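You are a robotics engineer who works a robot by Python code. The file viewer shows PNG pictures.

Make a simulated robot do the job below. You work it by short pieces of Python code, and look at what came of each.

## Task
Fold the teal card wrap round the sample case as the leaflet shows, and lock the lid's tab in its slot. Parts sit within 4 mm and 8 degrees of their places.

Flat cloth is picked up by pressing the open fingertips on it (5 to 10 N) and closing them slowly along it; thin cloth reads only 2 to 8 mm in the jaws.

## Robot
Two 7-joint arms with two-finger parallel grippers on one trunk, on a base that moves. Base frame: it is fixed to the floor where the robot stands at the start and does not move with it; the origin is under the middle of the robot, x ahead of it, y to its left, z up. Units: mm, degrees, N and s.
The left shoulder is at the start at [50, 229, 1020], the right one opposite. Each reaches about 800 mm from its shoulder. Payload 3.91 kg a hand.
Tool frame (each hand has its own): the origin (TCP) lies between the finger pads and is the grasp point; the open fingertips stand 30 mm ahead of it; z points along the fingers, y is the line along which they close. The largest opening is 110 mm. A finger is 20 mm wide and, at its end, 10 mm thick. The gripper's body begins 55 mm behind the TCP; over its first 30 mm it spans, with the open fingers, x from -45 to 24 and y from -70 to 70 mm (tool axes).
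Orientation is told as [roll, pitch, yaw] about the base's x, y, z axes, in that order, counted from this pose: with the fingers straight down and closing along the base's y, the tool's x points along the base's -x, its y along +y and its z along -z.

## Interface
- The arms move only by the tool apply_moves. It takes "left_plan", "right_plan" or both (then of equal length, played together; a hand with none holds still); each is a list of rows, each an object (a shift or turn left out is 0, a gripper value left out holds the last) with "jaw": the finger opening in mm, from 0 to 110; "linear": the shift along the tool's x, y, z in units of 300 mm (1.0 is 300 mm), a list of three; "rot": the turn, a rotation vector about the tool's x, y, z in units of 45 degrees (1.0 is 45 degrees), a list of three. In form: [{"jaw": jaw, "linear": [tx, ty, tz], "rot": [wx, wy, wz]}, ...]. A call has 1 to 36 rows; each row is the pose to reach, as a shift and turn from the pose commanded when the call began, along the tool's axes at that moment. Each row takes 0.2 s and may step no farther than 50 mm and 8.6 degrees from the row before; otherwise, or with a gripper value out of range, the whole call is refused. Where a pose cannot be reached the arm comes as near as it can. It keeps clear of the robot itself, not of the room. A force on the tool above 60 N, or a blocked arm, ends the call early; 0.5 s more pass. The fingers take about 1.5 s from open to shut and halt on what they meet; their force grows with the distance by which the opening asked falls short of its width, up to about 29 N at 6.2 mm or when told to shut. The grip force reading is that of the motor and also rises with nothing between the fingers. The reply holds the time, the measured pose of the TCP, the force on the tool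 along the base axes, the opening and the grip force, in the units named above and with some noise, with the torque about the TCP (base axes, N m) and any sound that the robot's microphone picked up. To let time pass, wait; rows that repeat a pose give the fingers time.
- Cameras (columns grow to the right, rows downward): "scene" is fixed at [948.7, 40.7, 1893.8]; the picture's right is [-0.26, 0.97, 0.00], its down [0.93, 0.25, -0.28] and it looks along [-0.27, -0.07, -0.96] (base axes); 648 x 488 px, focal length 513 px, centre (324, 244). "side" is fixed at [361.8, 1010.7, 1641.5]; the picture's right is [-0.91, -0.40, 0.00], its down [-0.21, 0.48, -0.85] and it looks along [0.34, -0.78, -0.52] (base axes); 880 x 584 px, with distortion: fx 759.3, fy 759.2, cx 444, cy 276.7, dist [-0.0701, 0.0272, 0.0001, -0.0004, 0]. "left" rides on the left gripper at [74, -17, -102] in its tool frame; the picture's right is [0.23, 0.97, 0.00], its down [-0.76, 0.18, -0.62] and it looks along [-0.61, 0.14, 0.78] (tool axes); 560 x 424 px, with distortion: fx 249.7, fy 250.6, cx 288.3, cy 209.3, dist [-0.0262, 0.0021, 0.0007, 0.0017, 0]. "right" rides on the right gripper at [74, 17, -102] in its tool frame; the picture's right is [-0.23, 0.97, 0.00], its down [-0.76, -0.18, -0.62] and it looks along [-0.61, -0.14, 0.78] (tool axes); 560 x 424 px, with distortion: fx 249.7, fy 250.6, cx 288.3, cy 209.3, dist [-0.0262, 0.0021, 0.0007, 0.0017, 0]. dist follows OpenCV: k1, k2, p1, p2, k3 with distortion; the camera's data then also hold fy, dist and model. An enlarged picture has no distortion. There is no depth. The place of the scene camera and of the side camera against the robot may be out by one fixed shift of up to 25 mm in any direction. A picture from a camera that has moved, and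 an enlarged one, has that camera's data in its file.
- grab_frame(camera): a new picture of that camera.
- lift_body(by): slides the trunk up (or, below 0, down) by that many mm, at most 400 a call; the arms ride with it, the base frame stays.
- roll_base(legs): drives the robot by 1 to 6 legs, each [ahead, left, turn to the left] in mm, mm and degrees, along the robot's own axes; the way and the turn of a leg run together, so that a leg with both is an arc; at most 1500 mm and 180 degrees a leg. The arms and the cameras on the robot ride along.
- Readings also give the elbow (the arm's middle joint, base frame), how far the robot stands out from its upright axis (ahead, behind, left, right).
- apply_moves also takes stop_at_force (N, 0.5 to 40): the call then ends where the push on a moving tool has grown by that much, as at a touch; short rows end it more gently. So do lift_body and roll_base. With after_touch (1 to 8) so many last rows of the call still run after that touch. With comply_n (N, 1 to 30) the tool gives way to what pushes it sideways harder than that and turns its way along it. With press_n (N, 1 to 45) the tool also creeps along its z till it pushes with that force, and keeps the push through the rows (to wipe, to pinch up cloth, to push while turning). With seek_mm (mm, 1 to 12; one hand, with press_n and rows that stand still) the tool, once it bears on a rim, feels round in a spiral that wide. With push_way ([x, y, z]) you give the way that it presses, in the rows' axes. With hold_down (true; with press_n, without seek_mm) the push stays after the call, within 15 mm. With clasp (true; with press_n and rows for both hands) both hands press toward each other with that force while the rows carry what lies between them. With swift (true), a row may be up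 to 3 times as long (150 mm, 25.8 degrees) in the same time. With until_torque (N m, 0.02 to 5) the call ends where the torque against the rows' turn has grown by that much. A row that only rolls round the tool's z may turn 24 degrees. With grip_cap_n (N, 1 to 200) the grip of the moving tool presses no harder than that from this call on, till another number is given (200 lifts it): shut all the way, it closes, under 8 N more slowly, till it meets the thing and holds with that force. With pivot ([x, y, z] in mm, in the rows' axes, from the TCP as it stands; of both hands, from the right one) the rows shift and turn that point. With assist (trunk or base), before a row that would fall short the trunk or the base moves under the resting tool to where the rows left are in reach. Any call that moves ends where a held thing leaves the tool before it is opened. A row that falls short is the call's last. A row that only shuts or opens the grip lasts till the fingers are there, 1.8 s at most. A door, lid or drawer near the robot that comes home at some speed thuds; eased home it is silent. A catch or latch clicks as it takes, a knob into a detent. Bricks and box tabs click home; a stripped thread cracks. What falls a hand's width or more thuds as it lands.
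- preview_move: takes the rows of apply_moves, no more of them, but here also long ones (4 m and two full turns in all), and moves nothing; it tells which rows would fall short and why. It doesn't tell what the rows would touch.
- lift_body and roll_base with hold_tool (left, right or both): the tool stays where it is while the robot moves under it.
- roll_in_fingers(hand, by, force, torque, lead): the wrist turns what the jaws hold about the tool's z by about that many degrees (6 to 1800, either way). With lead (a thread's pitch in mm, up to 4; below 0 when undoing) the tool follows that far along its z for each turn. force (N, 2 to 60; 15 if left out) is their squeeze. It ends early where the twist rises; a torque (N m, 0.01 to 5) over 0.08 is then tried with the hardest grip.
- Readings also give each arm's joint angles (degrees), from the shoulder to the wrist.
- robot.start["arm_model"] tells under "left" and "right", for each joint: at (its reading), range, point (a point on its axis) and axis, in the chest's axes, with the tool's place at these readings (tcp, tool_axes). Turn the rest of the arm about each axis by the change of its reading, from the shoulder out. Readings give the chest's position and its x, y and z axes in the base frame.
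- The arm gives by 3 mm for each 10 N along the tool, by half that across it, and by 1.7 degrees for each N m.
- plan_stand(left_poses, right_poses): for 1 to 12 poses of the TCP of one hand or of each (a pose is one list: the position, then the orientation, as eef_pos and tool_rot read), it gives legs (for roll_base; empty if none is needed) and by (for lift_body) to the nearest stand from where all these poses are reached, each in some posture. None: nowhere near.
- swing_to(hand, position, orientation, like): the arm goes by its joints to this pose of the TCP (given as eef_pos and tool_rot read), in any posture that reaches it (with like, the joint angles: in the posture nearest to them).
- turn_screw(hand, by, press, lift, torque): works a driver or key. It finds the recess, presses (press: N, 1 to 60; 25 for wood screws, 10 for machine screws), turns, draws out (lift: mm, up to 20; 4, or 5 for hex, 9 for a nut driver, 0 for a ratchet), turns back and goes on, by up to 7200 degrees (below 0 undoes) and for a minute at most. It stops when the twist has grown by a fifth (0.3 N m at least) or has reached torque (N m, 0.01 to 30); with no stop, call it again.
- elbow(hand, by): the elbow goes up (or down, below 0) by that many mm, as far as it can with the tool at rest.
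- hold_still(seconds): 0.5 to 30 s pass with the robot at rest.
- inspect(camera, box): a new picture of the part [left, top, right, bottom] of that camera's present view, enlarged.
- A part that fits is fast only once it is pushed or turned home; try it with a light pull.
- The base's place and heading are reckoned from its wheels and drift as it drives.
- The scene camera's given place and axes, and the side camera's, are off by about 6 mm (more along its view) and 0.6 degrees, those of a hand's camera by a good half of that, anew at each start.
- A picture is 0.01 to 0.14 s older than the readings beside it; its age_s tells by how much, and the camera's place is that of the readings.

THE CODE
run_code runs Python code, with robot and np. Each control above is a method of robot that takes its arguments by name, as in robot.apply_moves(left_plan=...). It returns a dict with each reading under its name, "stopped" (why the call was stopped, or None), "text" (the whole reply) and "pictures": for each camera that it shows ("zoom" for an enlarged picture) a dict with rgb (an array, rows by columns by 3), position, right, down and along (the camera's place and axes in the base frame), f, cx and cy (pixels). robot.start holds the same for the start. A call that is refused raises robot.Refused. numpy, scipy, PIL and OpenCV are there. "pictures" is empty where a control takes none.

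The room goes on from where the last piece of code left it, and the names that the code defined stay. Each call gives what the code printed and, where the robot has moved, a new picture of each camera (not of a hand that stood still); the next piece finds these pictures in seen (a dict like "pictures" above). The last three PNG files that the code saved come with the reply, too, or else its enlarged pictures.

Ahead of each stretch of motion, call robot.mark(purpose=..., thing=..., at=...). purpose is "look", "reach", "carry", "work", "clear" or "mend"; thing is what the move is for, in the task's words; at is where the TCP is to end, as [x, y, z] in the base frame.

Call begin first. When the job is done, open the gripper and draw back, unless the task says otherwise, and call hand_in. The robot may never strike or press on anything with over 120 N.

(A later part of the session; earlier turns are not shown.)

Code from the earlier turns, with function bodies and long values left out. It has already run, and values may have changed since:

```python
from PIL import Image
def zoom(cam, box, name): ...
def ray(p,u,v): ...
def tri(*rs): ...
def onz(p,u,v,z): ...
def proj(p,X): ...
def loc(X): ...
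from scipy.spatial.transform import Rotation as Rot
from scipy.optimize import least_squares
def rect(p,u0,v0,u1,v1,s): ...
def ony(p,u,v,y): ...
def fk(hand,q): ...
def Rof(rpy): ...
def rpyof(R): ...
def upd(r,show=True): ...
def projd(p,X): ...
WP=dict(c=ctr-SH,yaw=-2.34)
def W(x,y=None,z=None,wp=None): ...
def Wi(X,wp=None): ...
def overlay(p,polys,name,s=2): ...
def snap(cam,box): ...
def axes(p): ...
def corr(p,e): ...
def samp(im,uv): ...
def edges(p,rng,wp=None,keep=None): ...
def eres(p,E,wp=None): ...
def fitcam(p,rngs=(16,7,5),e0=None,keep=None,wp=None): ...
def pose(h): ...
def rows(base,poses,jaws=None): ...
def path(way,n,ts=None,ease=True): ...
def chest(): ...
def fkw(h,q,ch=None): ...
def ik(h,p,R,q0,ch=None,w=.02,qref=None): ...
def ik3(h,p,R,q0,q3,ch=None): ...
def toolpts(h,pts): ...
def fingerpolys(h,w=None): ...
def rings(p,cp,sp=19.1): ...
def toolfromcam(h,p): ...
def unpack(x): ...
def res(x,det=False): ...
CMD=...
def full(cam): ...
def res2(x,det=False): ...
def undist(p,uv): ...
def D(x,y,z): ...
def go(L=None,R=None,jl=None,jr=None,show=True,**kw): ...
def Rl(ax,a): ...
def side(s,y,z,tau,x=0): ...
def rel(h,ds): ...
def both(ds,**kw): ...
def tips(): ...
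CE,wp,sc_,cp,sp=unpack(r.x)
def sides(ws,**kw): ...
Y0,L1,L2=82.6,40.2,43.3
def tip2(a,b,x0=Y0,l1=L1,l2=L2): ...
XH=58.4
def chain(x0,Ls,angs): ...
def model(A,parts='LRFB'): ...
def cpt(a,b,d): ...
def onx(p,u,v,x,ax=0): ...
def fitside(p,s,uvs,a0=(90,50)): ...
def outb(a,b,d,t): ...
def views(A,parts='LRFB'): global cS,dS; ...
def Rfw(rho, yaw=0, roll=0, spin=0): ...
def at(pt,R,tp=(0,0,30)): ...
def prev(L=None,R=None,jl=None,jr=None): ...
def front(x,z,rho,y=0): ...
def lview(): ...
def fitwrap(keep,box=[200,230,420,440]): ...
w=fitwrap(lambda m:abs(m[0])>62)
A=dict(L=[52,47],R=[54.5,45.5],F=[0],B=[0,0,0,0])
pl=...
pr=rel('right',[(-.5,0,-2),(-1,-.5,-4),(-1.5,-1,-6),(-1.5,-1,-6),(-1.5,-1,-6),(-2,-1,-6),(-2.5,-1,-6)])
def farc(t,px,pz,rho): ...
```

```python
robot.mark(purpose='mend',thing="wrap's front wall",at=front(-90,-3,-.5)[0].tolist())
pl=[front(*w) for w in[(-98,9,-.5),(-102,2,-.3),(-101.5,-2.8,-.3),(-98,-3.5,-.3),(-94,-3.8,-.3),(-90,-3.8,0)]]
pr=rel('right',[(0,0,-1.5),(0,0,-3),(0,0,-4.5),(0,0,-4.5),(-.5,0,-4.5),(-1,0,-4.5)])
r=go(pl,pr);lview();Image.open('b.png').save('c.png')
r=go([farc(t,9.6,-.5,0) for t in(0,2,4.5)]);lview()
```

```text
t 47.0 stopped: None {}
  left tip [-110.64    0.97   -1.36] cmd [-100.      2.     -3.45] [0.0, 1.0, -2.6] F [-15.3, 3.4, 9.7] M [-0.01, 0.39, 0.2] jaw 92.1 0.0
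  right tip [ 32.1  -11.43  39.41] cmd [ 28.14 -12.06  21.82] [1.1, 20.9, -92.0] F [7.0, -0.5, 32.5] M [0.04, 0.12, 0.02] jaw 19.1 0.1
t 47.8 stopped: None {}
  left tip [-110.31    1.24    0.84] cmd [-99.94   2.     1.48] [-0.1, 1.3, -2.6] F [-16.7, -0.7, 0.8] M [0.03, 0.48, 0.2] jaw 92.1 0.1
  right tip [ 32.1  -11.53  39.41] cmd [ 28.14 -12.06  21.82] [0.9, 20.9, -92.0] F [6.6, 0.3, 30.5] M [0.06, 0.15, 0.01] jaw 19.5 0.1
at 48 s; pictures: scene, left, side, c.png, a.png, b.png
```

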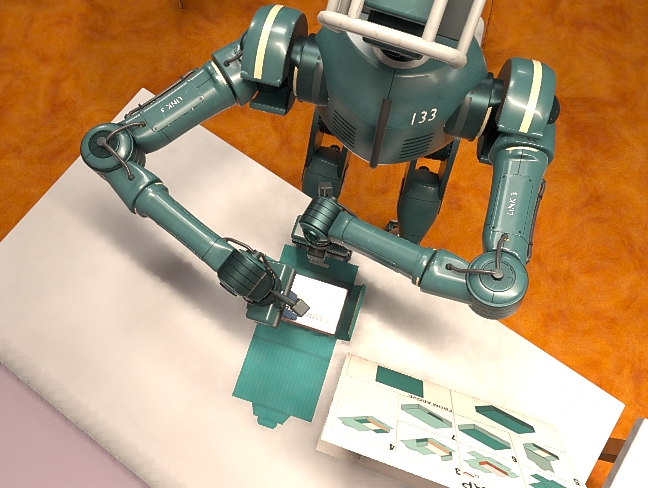

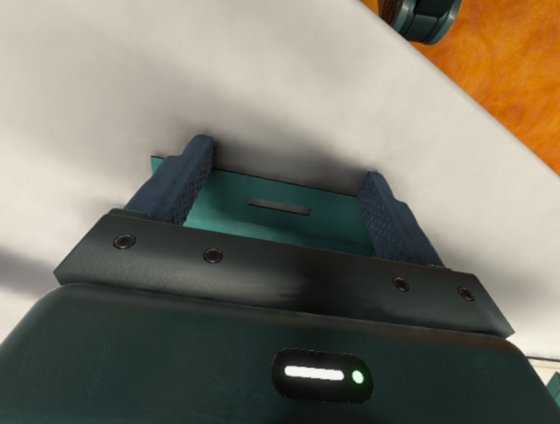

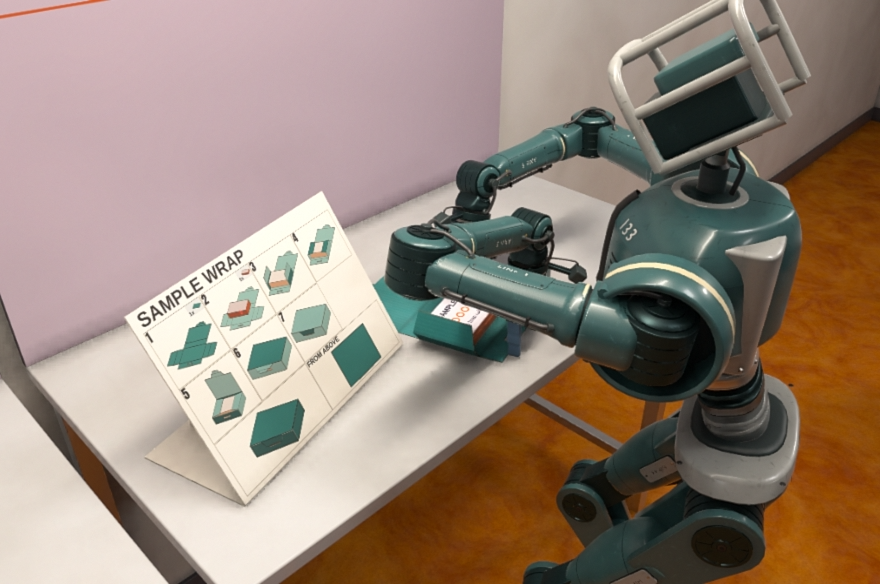

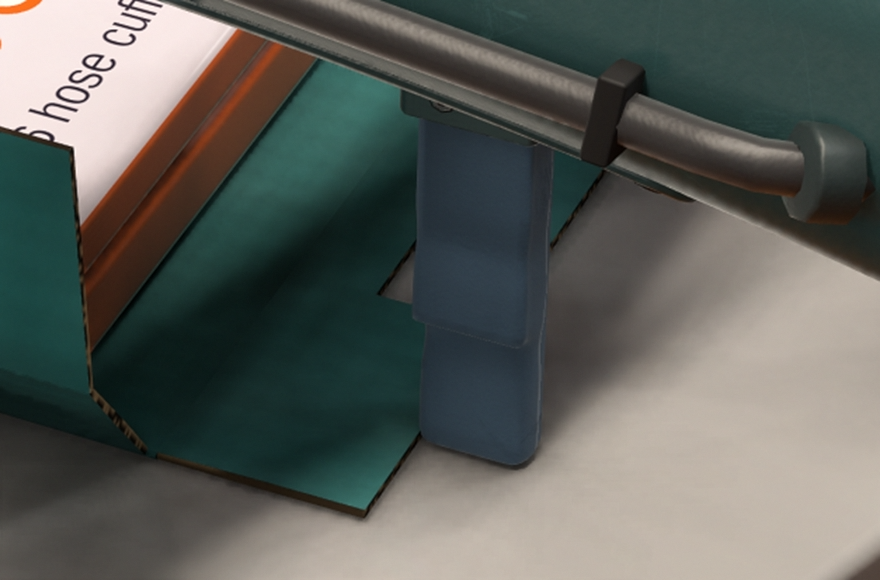

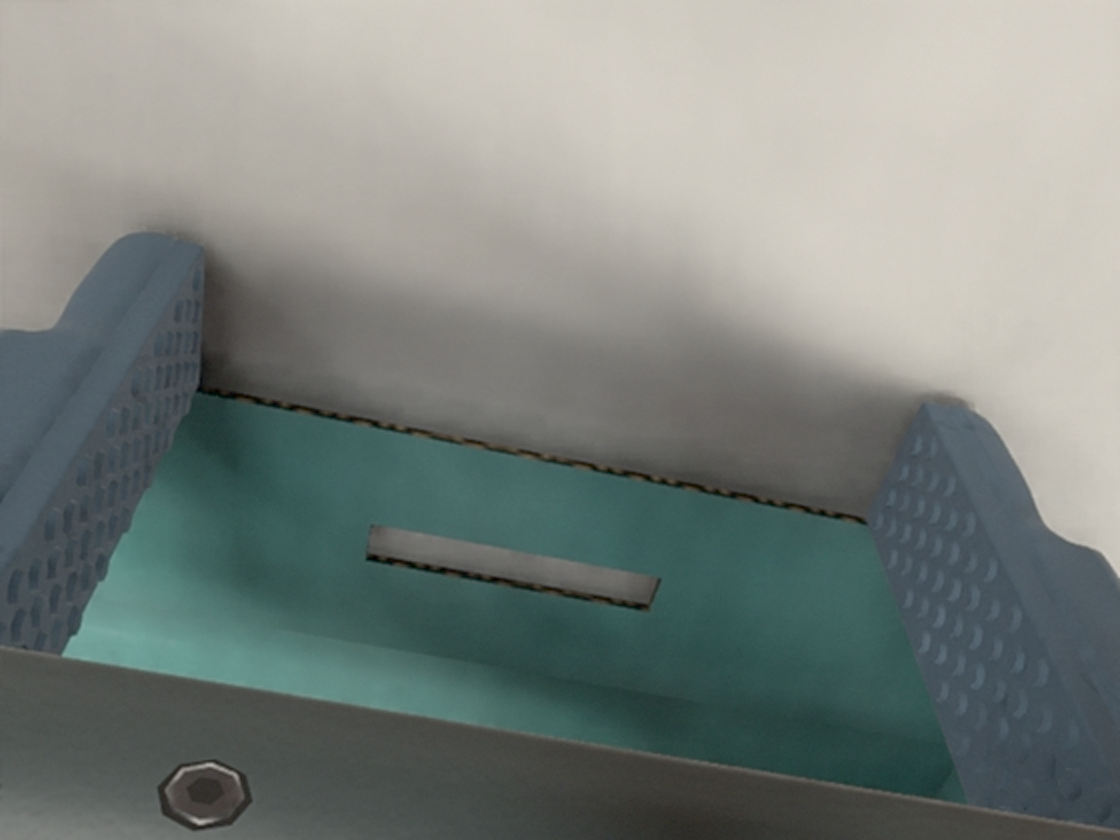

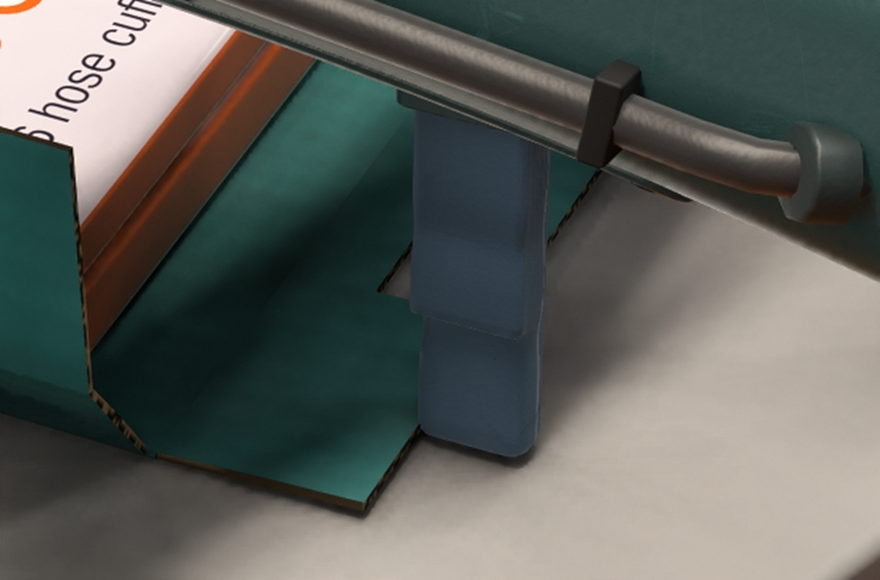

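```python
robot.mark(purpose='work',thing="wrap's front wall",at=front(-45,33,30)[0].tolist())
def corners():
    a=snap('left',[195,150,235,180]);b=snap('left',[340,180,380,210])
    return np.uint8(255*(np.hstack([a['rgb'],b['rgb']])/255)**.6)
k0=corners()
r=go([farc(t,9.6,-.5-.05*t,0) for t in(8,12,16)]);lview()
k1=corners();Image.fromarray(np.vstack([k0,k1])).save('a.png')
```

```text
t 48.8 stopped: None {}
  left tip [-109.22    0.54    9.14] cmd [-98.62   2.     8.84] [0.0, 1.2, -2.6] F [-15.7, 1.1, 0.1] M [0.03, 0.45, 0.2] jaw 92.3 0.0
  right tip [ 32.05 -11.53  39.41] cmd [ 28.14 -12.06  21.82] [0.8, 20.9, -92.0] F [6.7, 0.2, 31.4] M [0.04, 0.17, 0.03] jaw 19.5 0.0
at 49 s; pictures: scene, left, side, b.png, a.png
```

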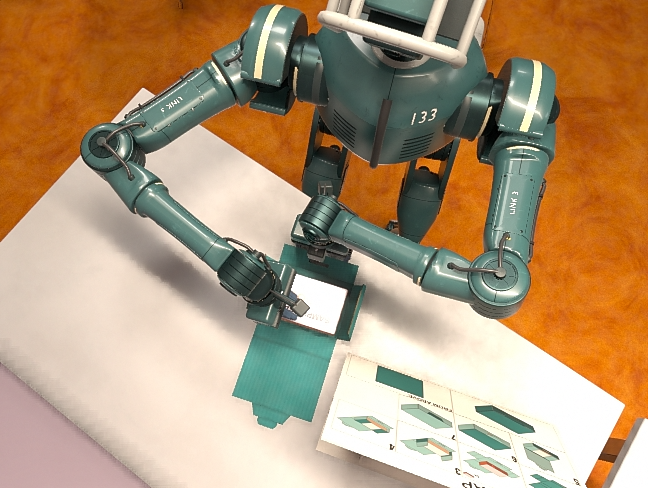

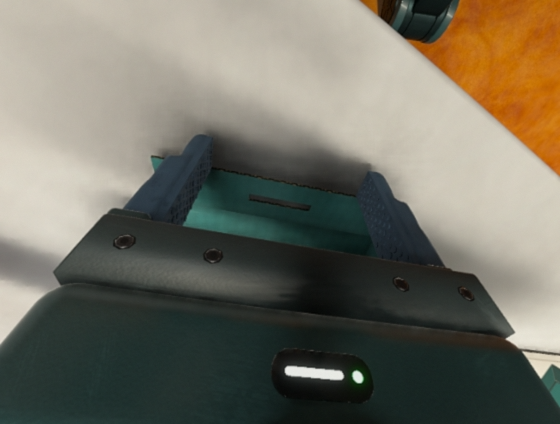

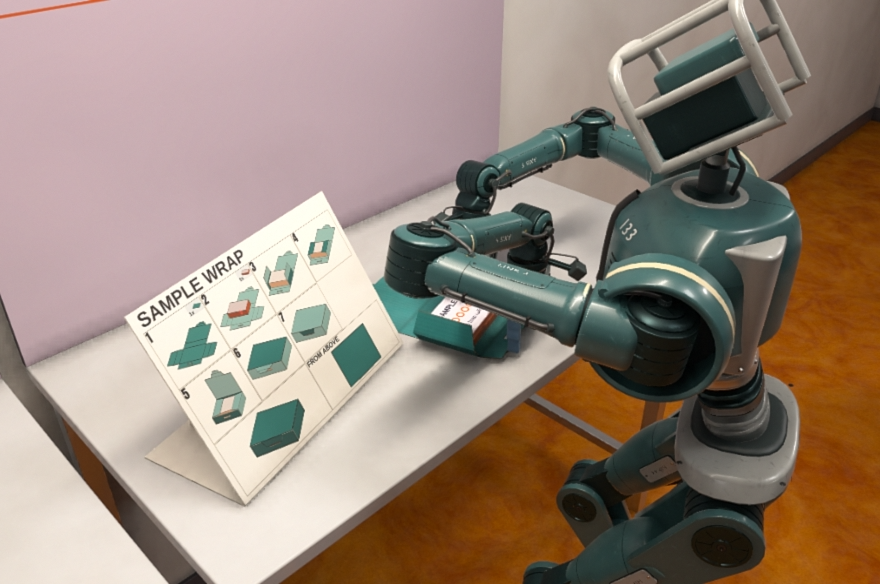

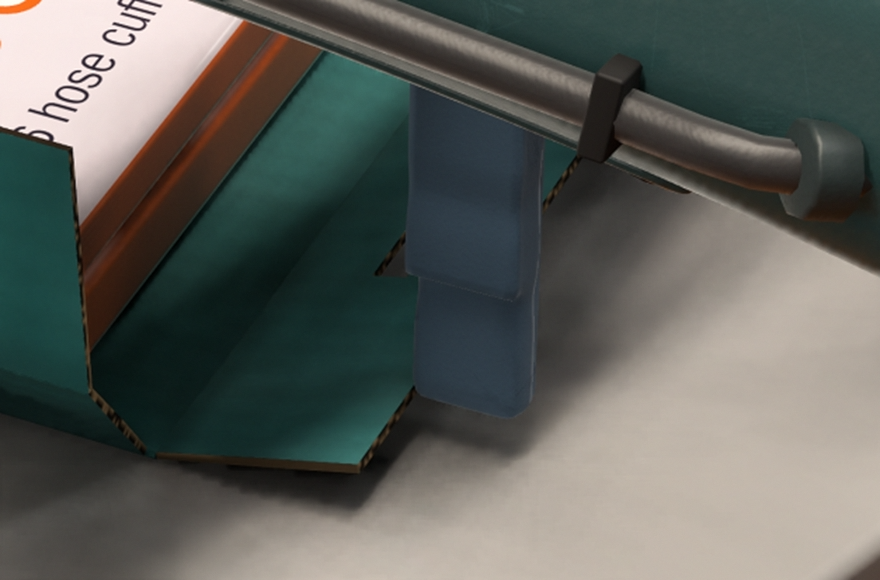

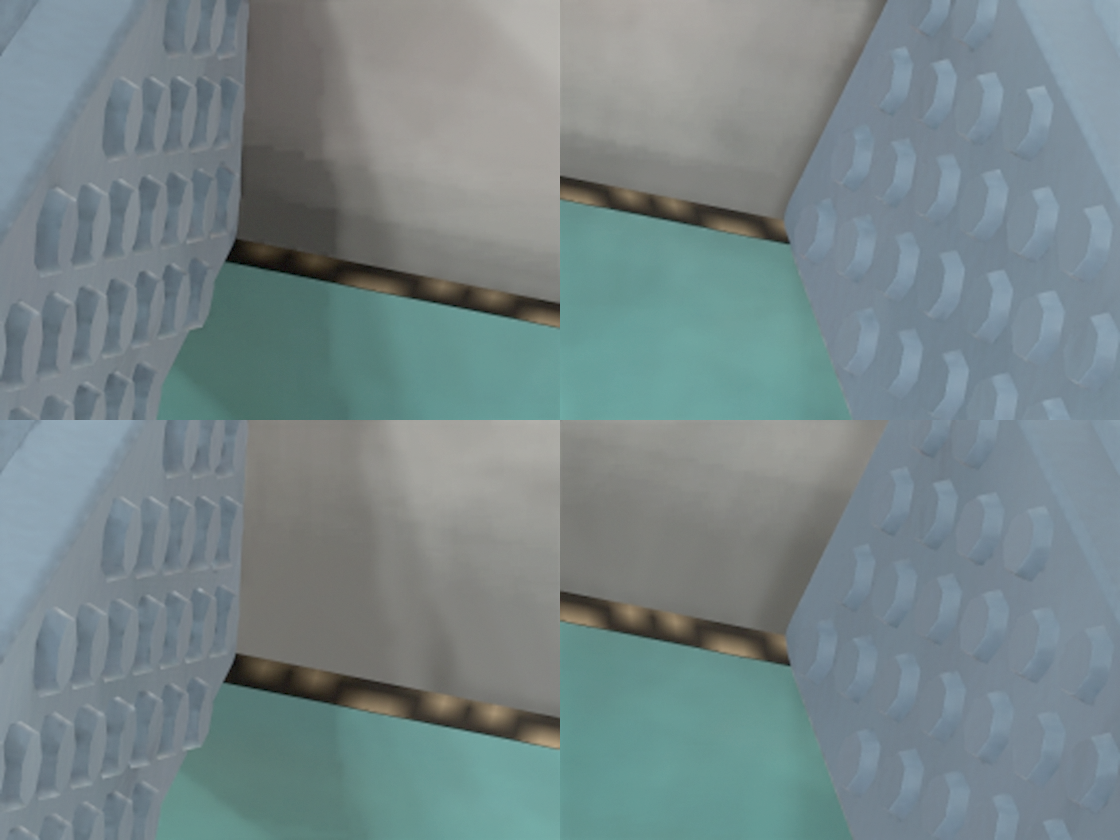

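```python
r=go([farc(*w,0) for w in[(18,11.3,-1.4),(24,11.5,-1.8),(32,11.2,-2.8),(41,10.5,-3.9),(50,9.5,-5)]]);lview()
```

```text
t 50.3 stopped: None {}
  left tip [-91.1    0.9   27.33] cmd [-86.    2.   25.6] [0.0, 0.2, -2.6] F [-4.6, -0.2, 2.3] M [0.03, 0.07, 0.09] jaw 92.3 0.1
  right tip [ 32.17 -11.48  39.43] cmd [ 28.14 -12.06  21.82] [0.8, 21.0, -92.1] F [6.4, 0.0, 31.5] M [0.09, 0.16, 0.02] jaw 19.5 0.1
at 50 s; pictures: scene, left, side, a.png, b.png
```

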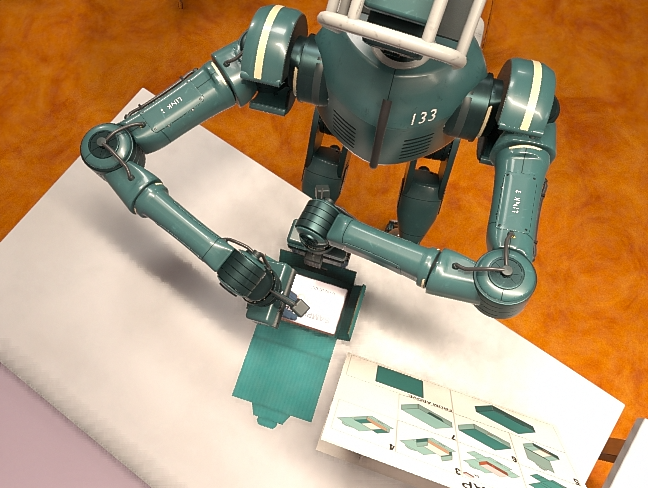

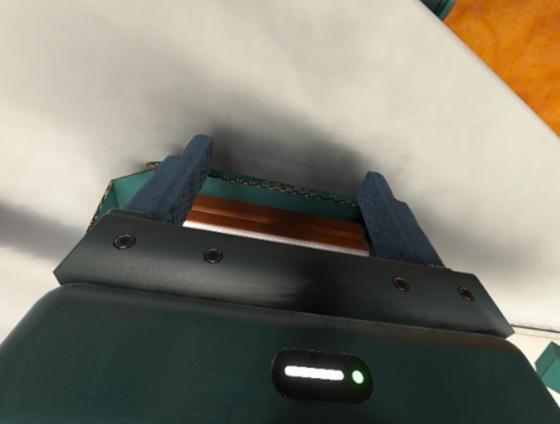

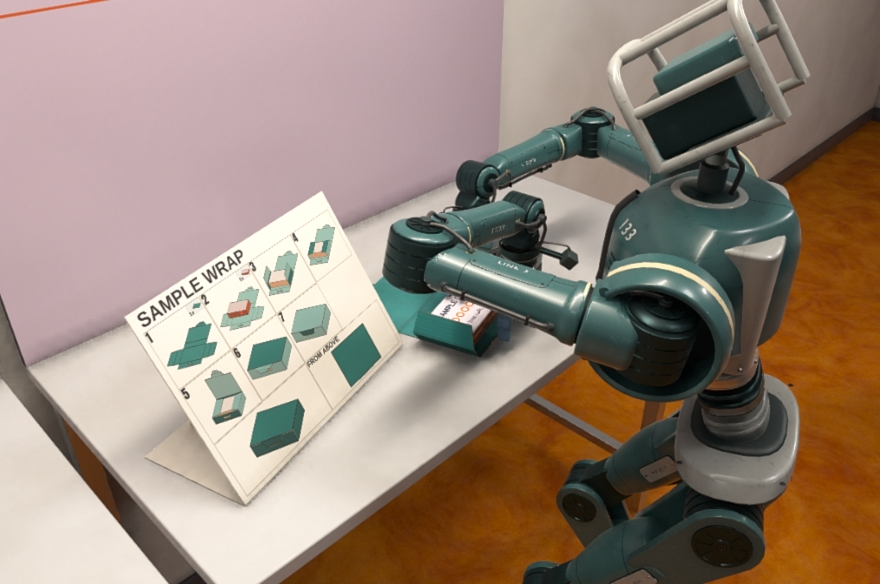

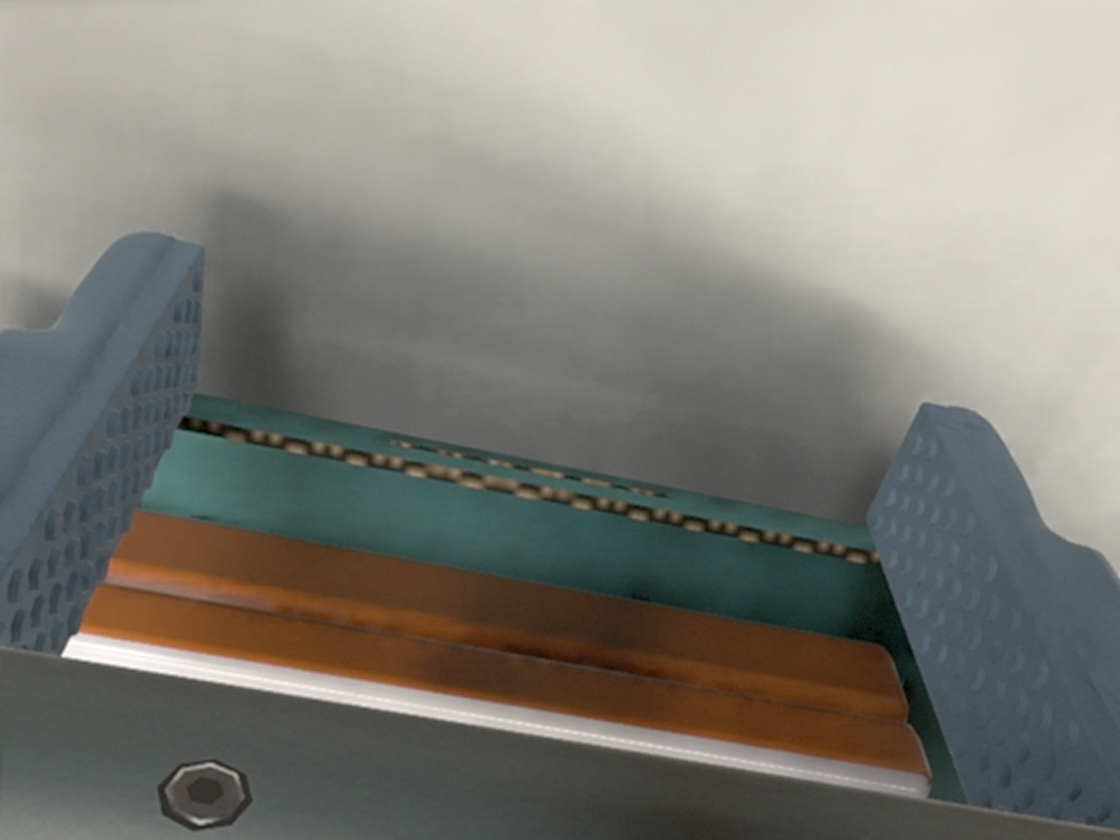

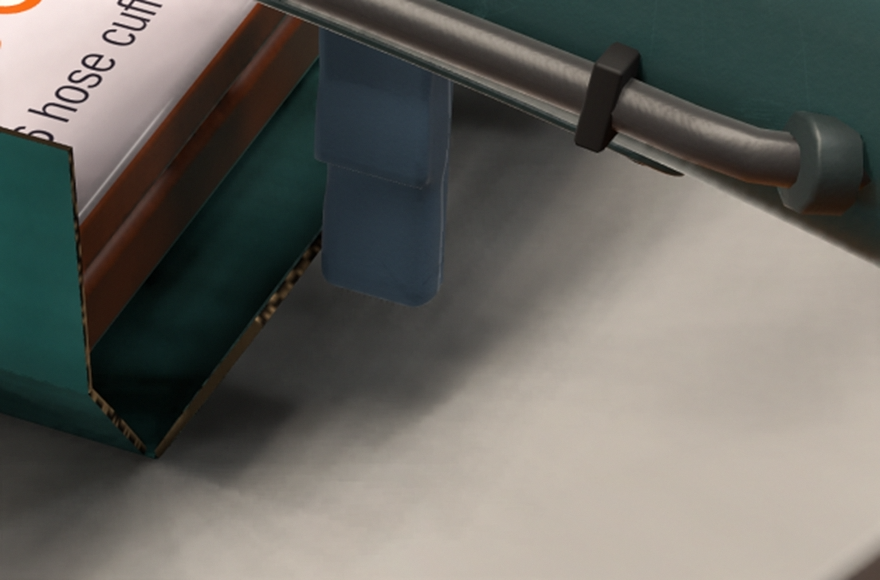

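```python
pl=[front(*w) for w in[(-71,27,5),(-64,29,12),(-56,31,19),(-48,31,26),(-43,30,31),(-41,29.3,33)]]
t=prev(pl);print(t)
if 'short' not in t:
    r=go(pl);lview()
    A['F']=[116];views(A)
```

```text
every row is in reach
t 52.0 stopped: None {}
  left tip [-51.75   2.4   24.9 ] cmd [-49.39   2.    24.2 ] [0.1, -33.1, -2.6] F [-4.2, 0.8, 0.8] M [0.05, 0.06, 0.0] jaw 92.3 0.1
  right tip [ 32.17 -11.48  39.43] cmd [ 28.14 -12.06  21.82] [0.8, 21.0, -92.1] F [6.1, -0.3, 30.6] M [0.09, 0.18, -0.04] jaw 19.5 0.0
at 52 s; pictures: scene, left, side, a.png, b.png, c.png
```

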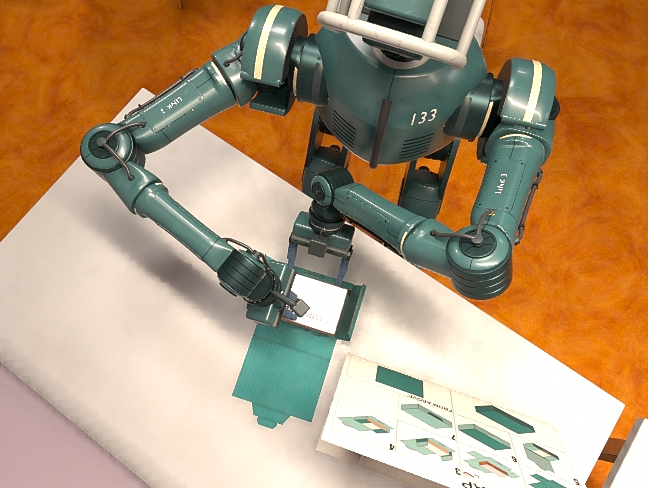

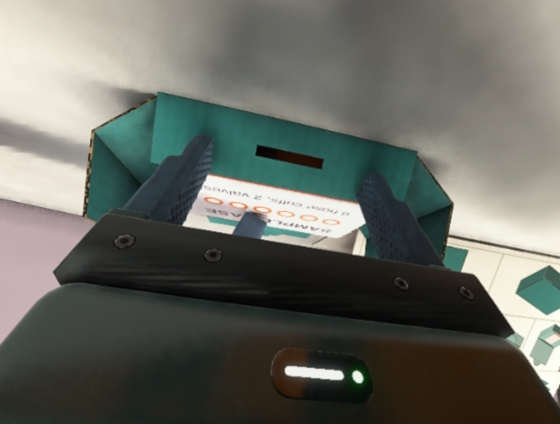

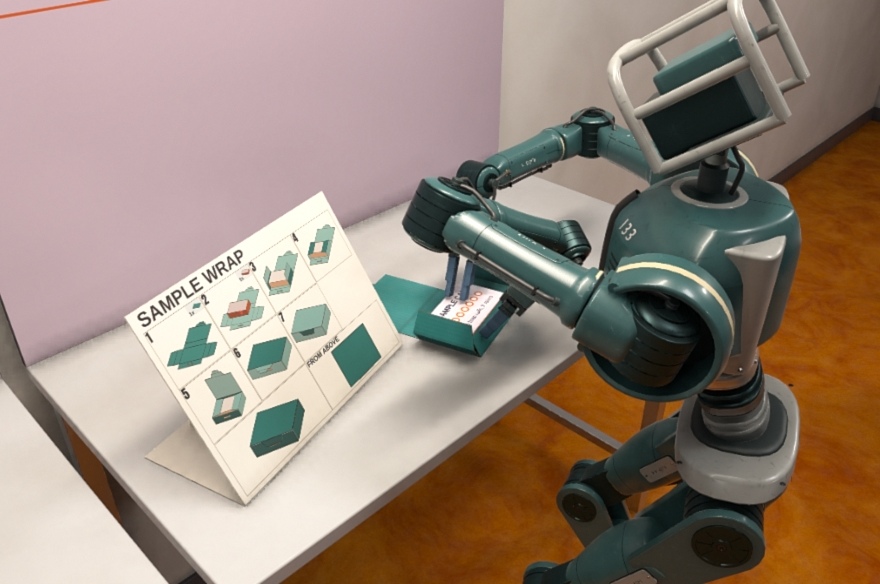

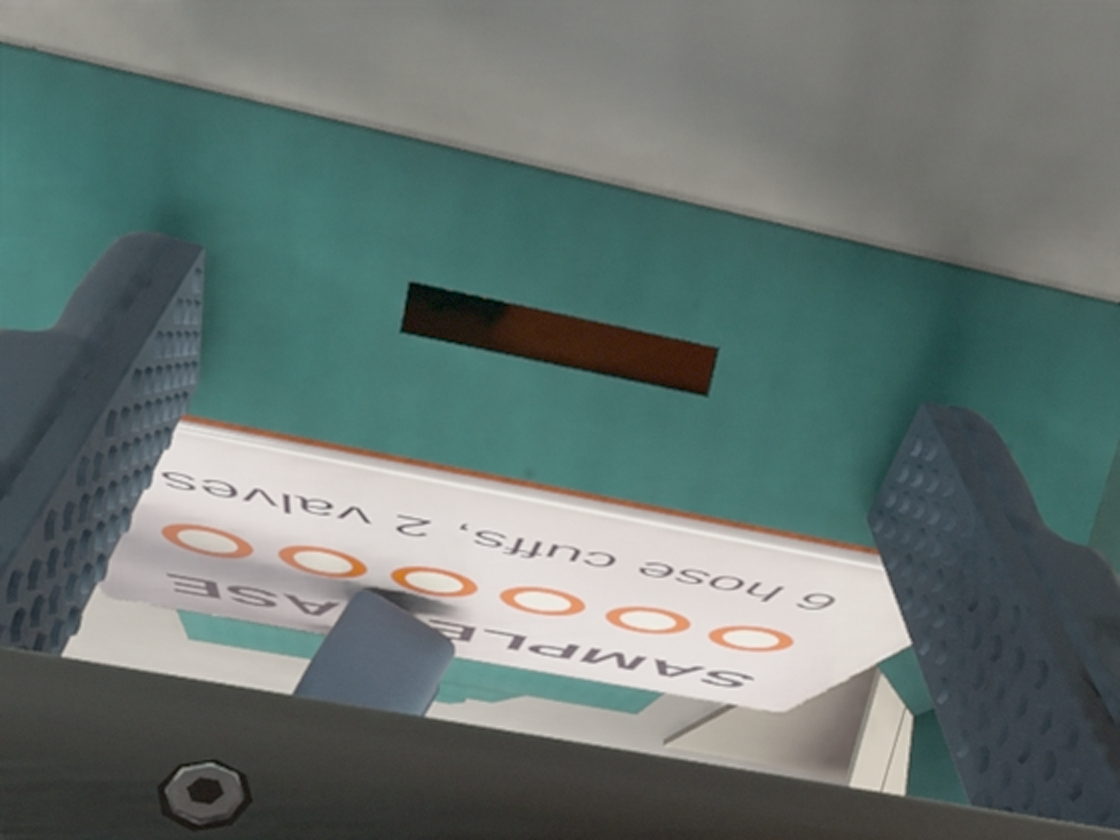

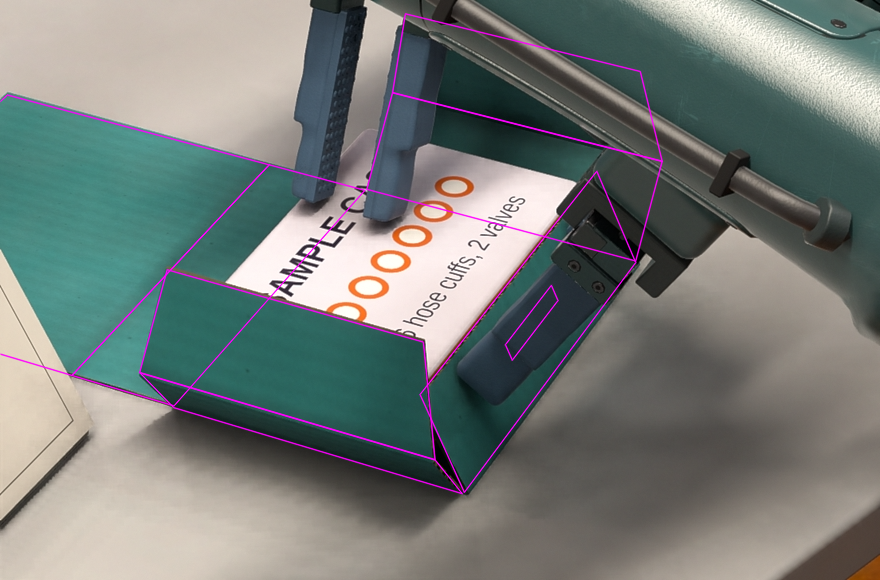

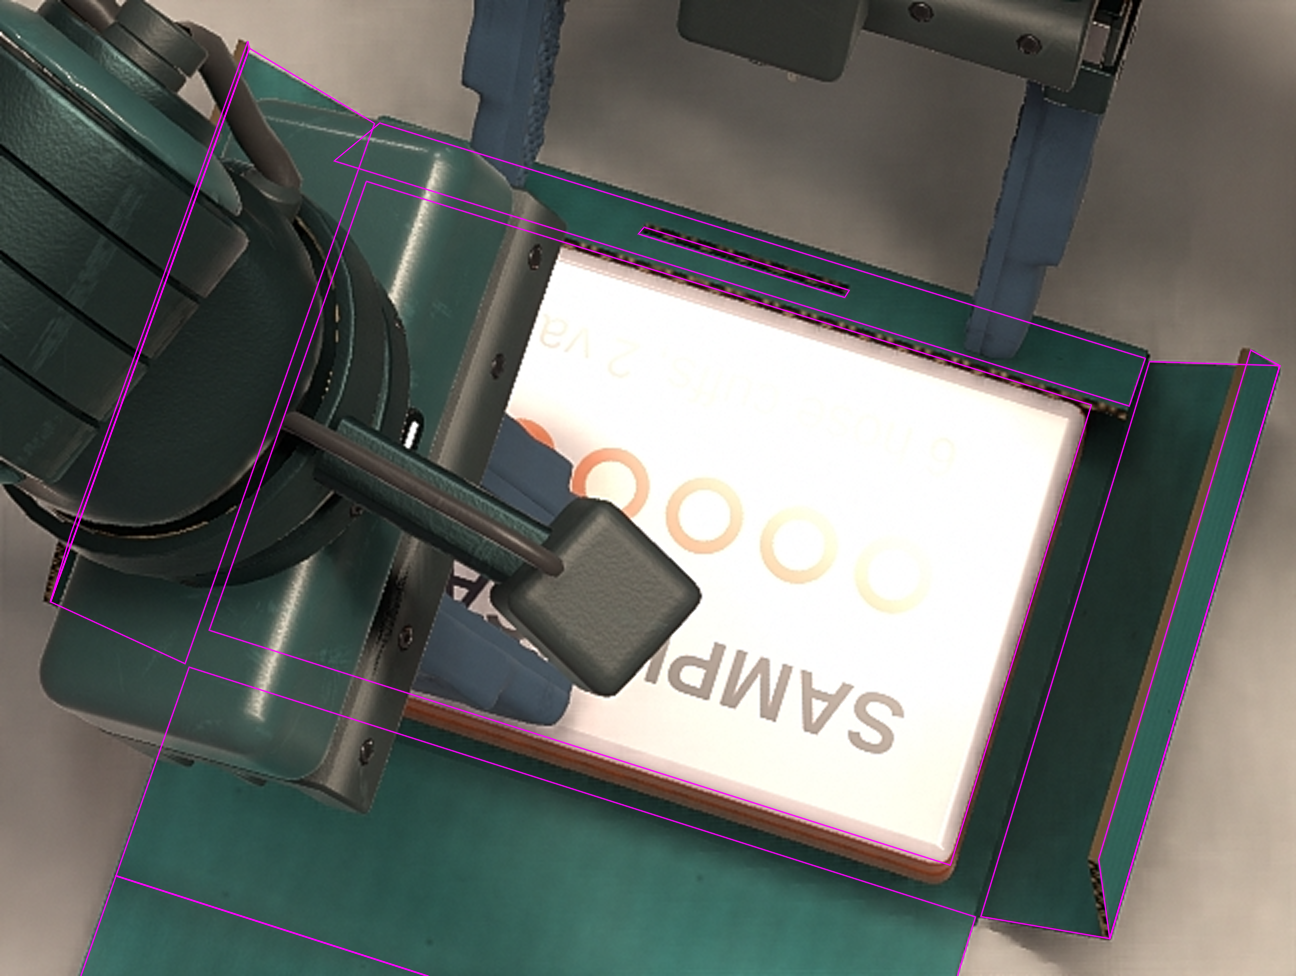

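```python
for s in(1.5,3):
    r=robot.hold_still(seconds=s);upd(r,False);print(r['time_s'],r['left_wrist_force'],r['right_wrist_force'],{k:r[k] for k in r if k not in robot.start})
```

```text
53.5 [-3.6, 0.7, -0.7] [6.5, 0.2, 32.3] {'left_mean force': [-4.12, 0.47, 0.13], 'right_mean force': [5.94, 0.22, 31.86]}
56.5 [-4.9, 0.6, 0.0] [5.4, 0.8, 32.3] {'left_mean force': [-3.78, 0.39, -0.05], 'right_mean force': [5.89, 0.0, 31.98]}
at 56 s; pictures: scene, side
```

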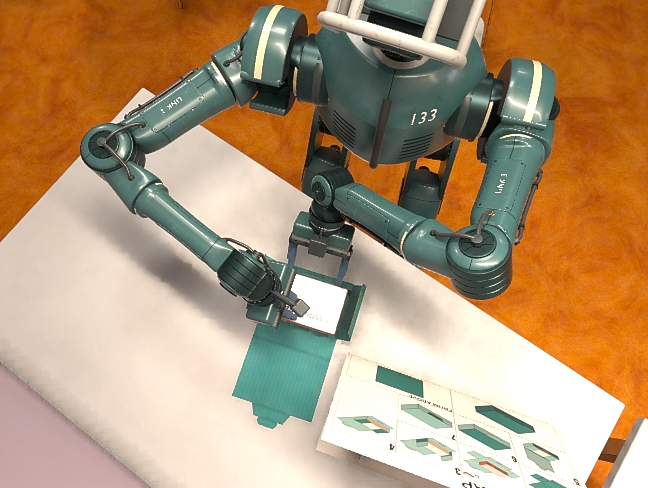

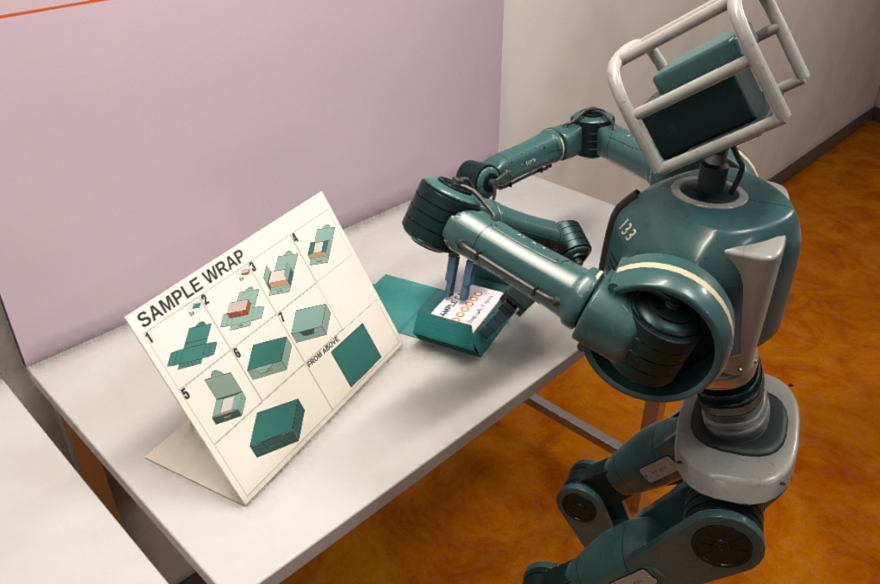

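```python
def onflap(s,a,b,d,R,cen,corn,x,gap=0):
    H=chain(Y0,[L1],[a])[1];f=np.radians(a+b)
    nn=np.array([0,s*np.sin(f),-np.cos(f)]);tt=np.array([0,s*np.cos(f),np.sin(f)])
    Rloc=Rot.from_euler('z',-WP['yaw'],degrees=True).as_matrix()@R
    m=min(nn@(Rloc@(np.array(c,float)-cen)) for c in corn)
    return at(np.array([x,s*H[0],H[1]])+tt*d+nn*(.8+gap-m)+[0,1.5,.5],R,cen)
def Bf(a,b,roll,rho=35,gap=0,d=30): return onflap(1,a,b,d,Rfw(rho,0,-roll),np.array([0,51,30.]),[(i,j,30) for i in(-10,10) for j in(46,56)],-29,gap)
def Af(a,b,tau,gap=0,d=30): return onflap(-1,a,b,d,Rfw(0,-90,tau),np.array([0,0,30.]),[(i,j,30) for i in(-10,10) for j in(-20,20)],21,gap)
pl=[front(*w) for w in[(-49,33,33),(-60,38,33),(-70,48,33),(-75,62,33)]]
pl+=path([pl[-1],at((-80,115,66),Rfw(34,0,-19),(0,51,30)),Bf(52,47,25,gap=7)],8,ease=False)
a0=CMD['right'];a1=at((32.2,-11.3,41),a0[1])
pr=[a0,(a0[0]*.7+a1[0]*.3,a0[1]),(a0[0]*.35+a1[0]*.65,a0[1]),a1]
pr+=path([a1,at((28,-45,92),Rfw(0,-90,20)),at((23,-112,94),Rfw(0,-90,17)),Af(54.5,45.5,15,gap=6)],8,ease=False)
for p,R in pr[3:]: print(Wi(p+30*R[:,2]))
for p,R in pl[3:]: print(Wi(p+R@[0,51,30]),Wi(p+R@[0,-51,30]))
seq=[(58,51,17),(66,57,21),(75,63,25),(84,70,28),(90,77,30),(93,85,30),(93,89,30)]
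fl=[Bf(a,b,25) for a,b,t in seq]+[Bf(93,89,ro,rh) for ro,rh in[(20,36),(13,37.5),(6,39),(1,40)]]
fr=[Af(a,b,t) for a,b,t in seq];fr+=[fr[-1]]*4
print(prev(pl+fl,pr+fr))
```

```text
[ 32.2 -11.3  41. ]
[ 30.91 -19.42  63.93]
[ 29.58 -30.25  82.31]
[ 28.2  -43.09  91.66]
[ 26.77 -62.25  92.96]
[ 25.31 -87.88  93.69]
[  23.8  -107.89   94.01]
[  22.26 -113.25   89.31]
[  21.   -114.86   64.73]
[-83.39  53.    56.9 ] [-83.39 -49.    56.9 ]
[-84.    71.13  60.69] [-83.95 -30.68  66.91]
[-84.1   86.72  63.74] [-84.03 -14.52  76.16]
[-83.66  99.33  65.87] [-83.58  -0.96  84.43]
[-82.62 108.55  66.89] [-82.56   9.57  91.53]
[-80.94 113.95  66.59] [-80.92  16.66  97.22]
[-75.39 116.36  65.52] [-75.38  20.71 100.94]
[-55.34 118.51  64.57] [-55.32  24.38 103.87]
[-29.   119.12  63.38] [-29.    26.68 106.49]
left hand would fall short: row 10 (row 10: joint 4 at its end (1 is at the shoulder); short by 6.0 mm and 3.0 degrees; another posture of the arm reaches the last pose; with assist the robot looks for a place from which the rows are in reach)
at 56 s; pictures: scene, side
```

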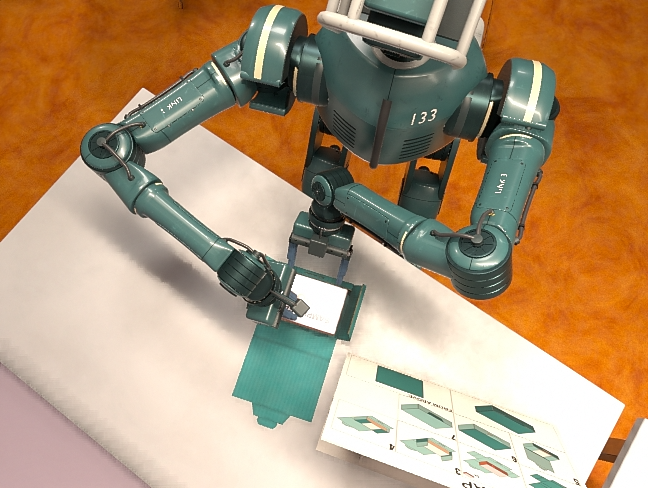

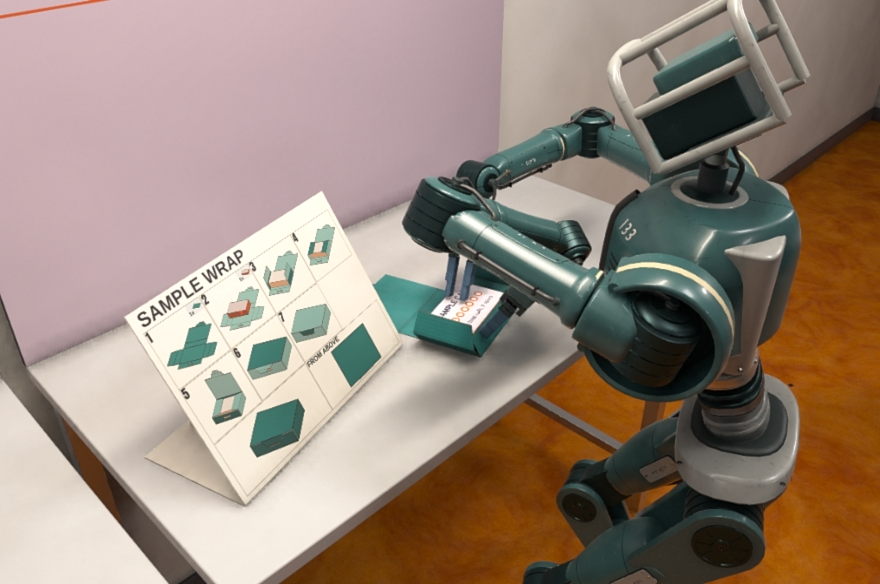

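```python
pl=[front(*w) for w in[(-49,33,32),(-59,38,30),(-67,48,28),(-69,60,26)]]
pl+=path([pl[-1],at((-72,117,66),Rfw(24,0,-20),(0,51,30)),Bf(52,47,25,28,gap=7)],8,ts=[0,.7,1],ease=False)
pr=pr[:4]+[at(p,Rfw(0,-90,t)) for p,t in[((31,-21,62),20),((29,-38,79),20),((27,-60,87),19),((25,-84,89),18),((23,-104,88),17),((22,-115,82),16),((21,-116,72),15)]]+[Af(54.5,45.5,15,gap=6)]
fl=[Bf(a,b,25,29+i) for i,(a,b,t) in enumerate(seq)]+[Bf(93,89,ro,rh) for ro,rh in[(20,36),(13,37.5),(6,39),(1,40)]]
t=prev(pl+fl,pr+fr);print(t)
if 'short' not in t:
    robot.mark(purpose='reach',thing="wrap's side flaps",at=pl[-1][0].tolist())
    r=go(pl,pr)
    w=fitwrap(lambda m:m[0]>62);WP.update(w)
    A['F']=[65];views(A)
```

```text
every row is in reach
t 59.8 stopped: None {}
  left tip [-28.8   72.07  85.43] cmd [-29.    72.33  84.84] [-27.6, -25.5, 10.1] F [0.8, 0.1, 0.2] M [-0.02, -0.02, 0.01] jaw 92.3 0.0
  right tip [  20.22 -114.6    64.82] cmd [  21.   -114.86   64.73] [0.0, 15.5, -92.3] F [1.0, -0.7, -0.1] M [-0.01, -0.04, 0.03] jaw 20.5 0.1
wrap shift [ 0.24  0.   -0.1 ] 114 0.1270203102809378
at 60 s; pictures: scene, right, left, side, b.png, c.png
```

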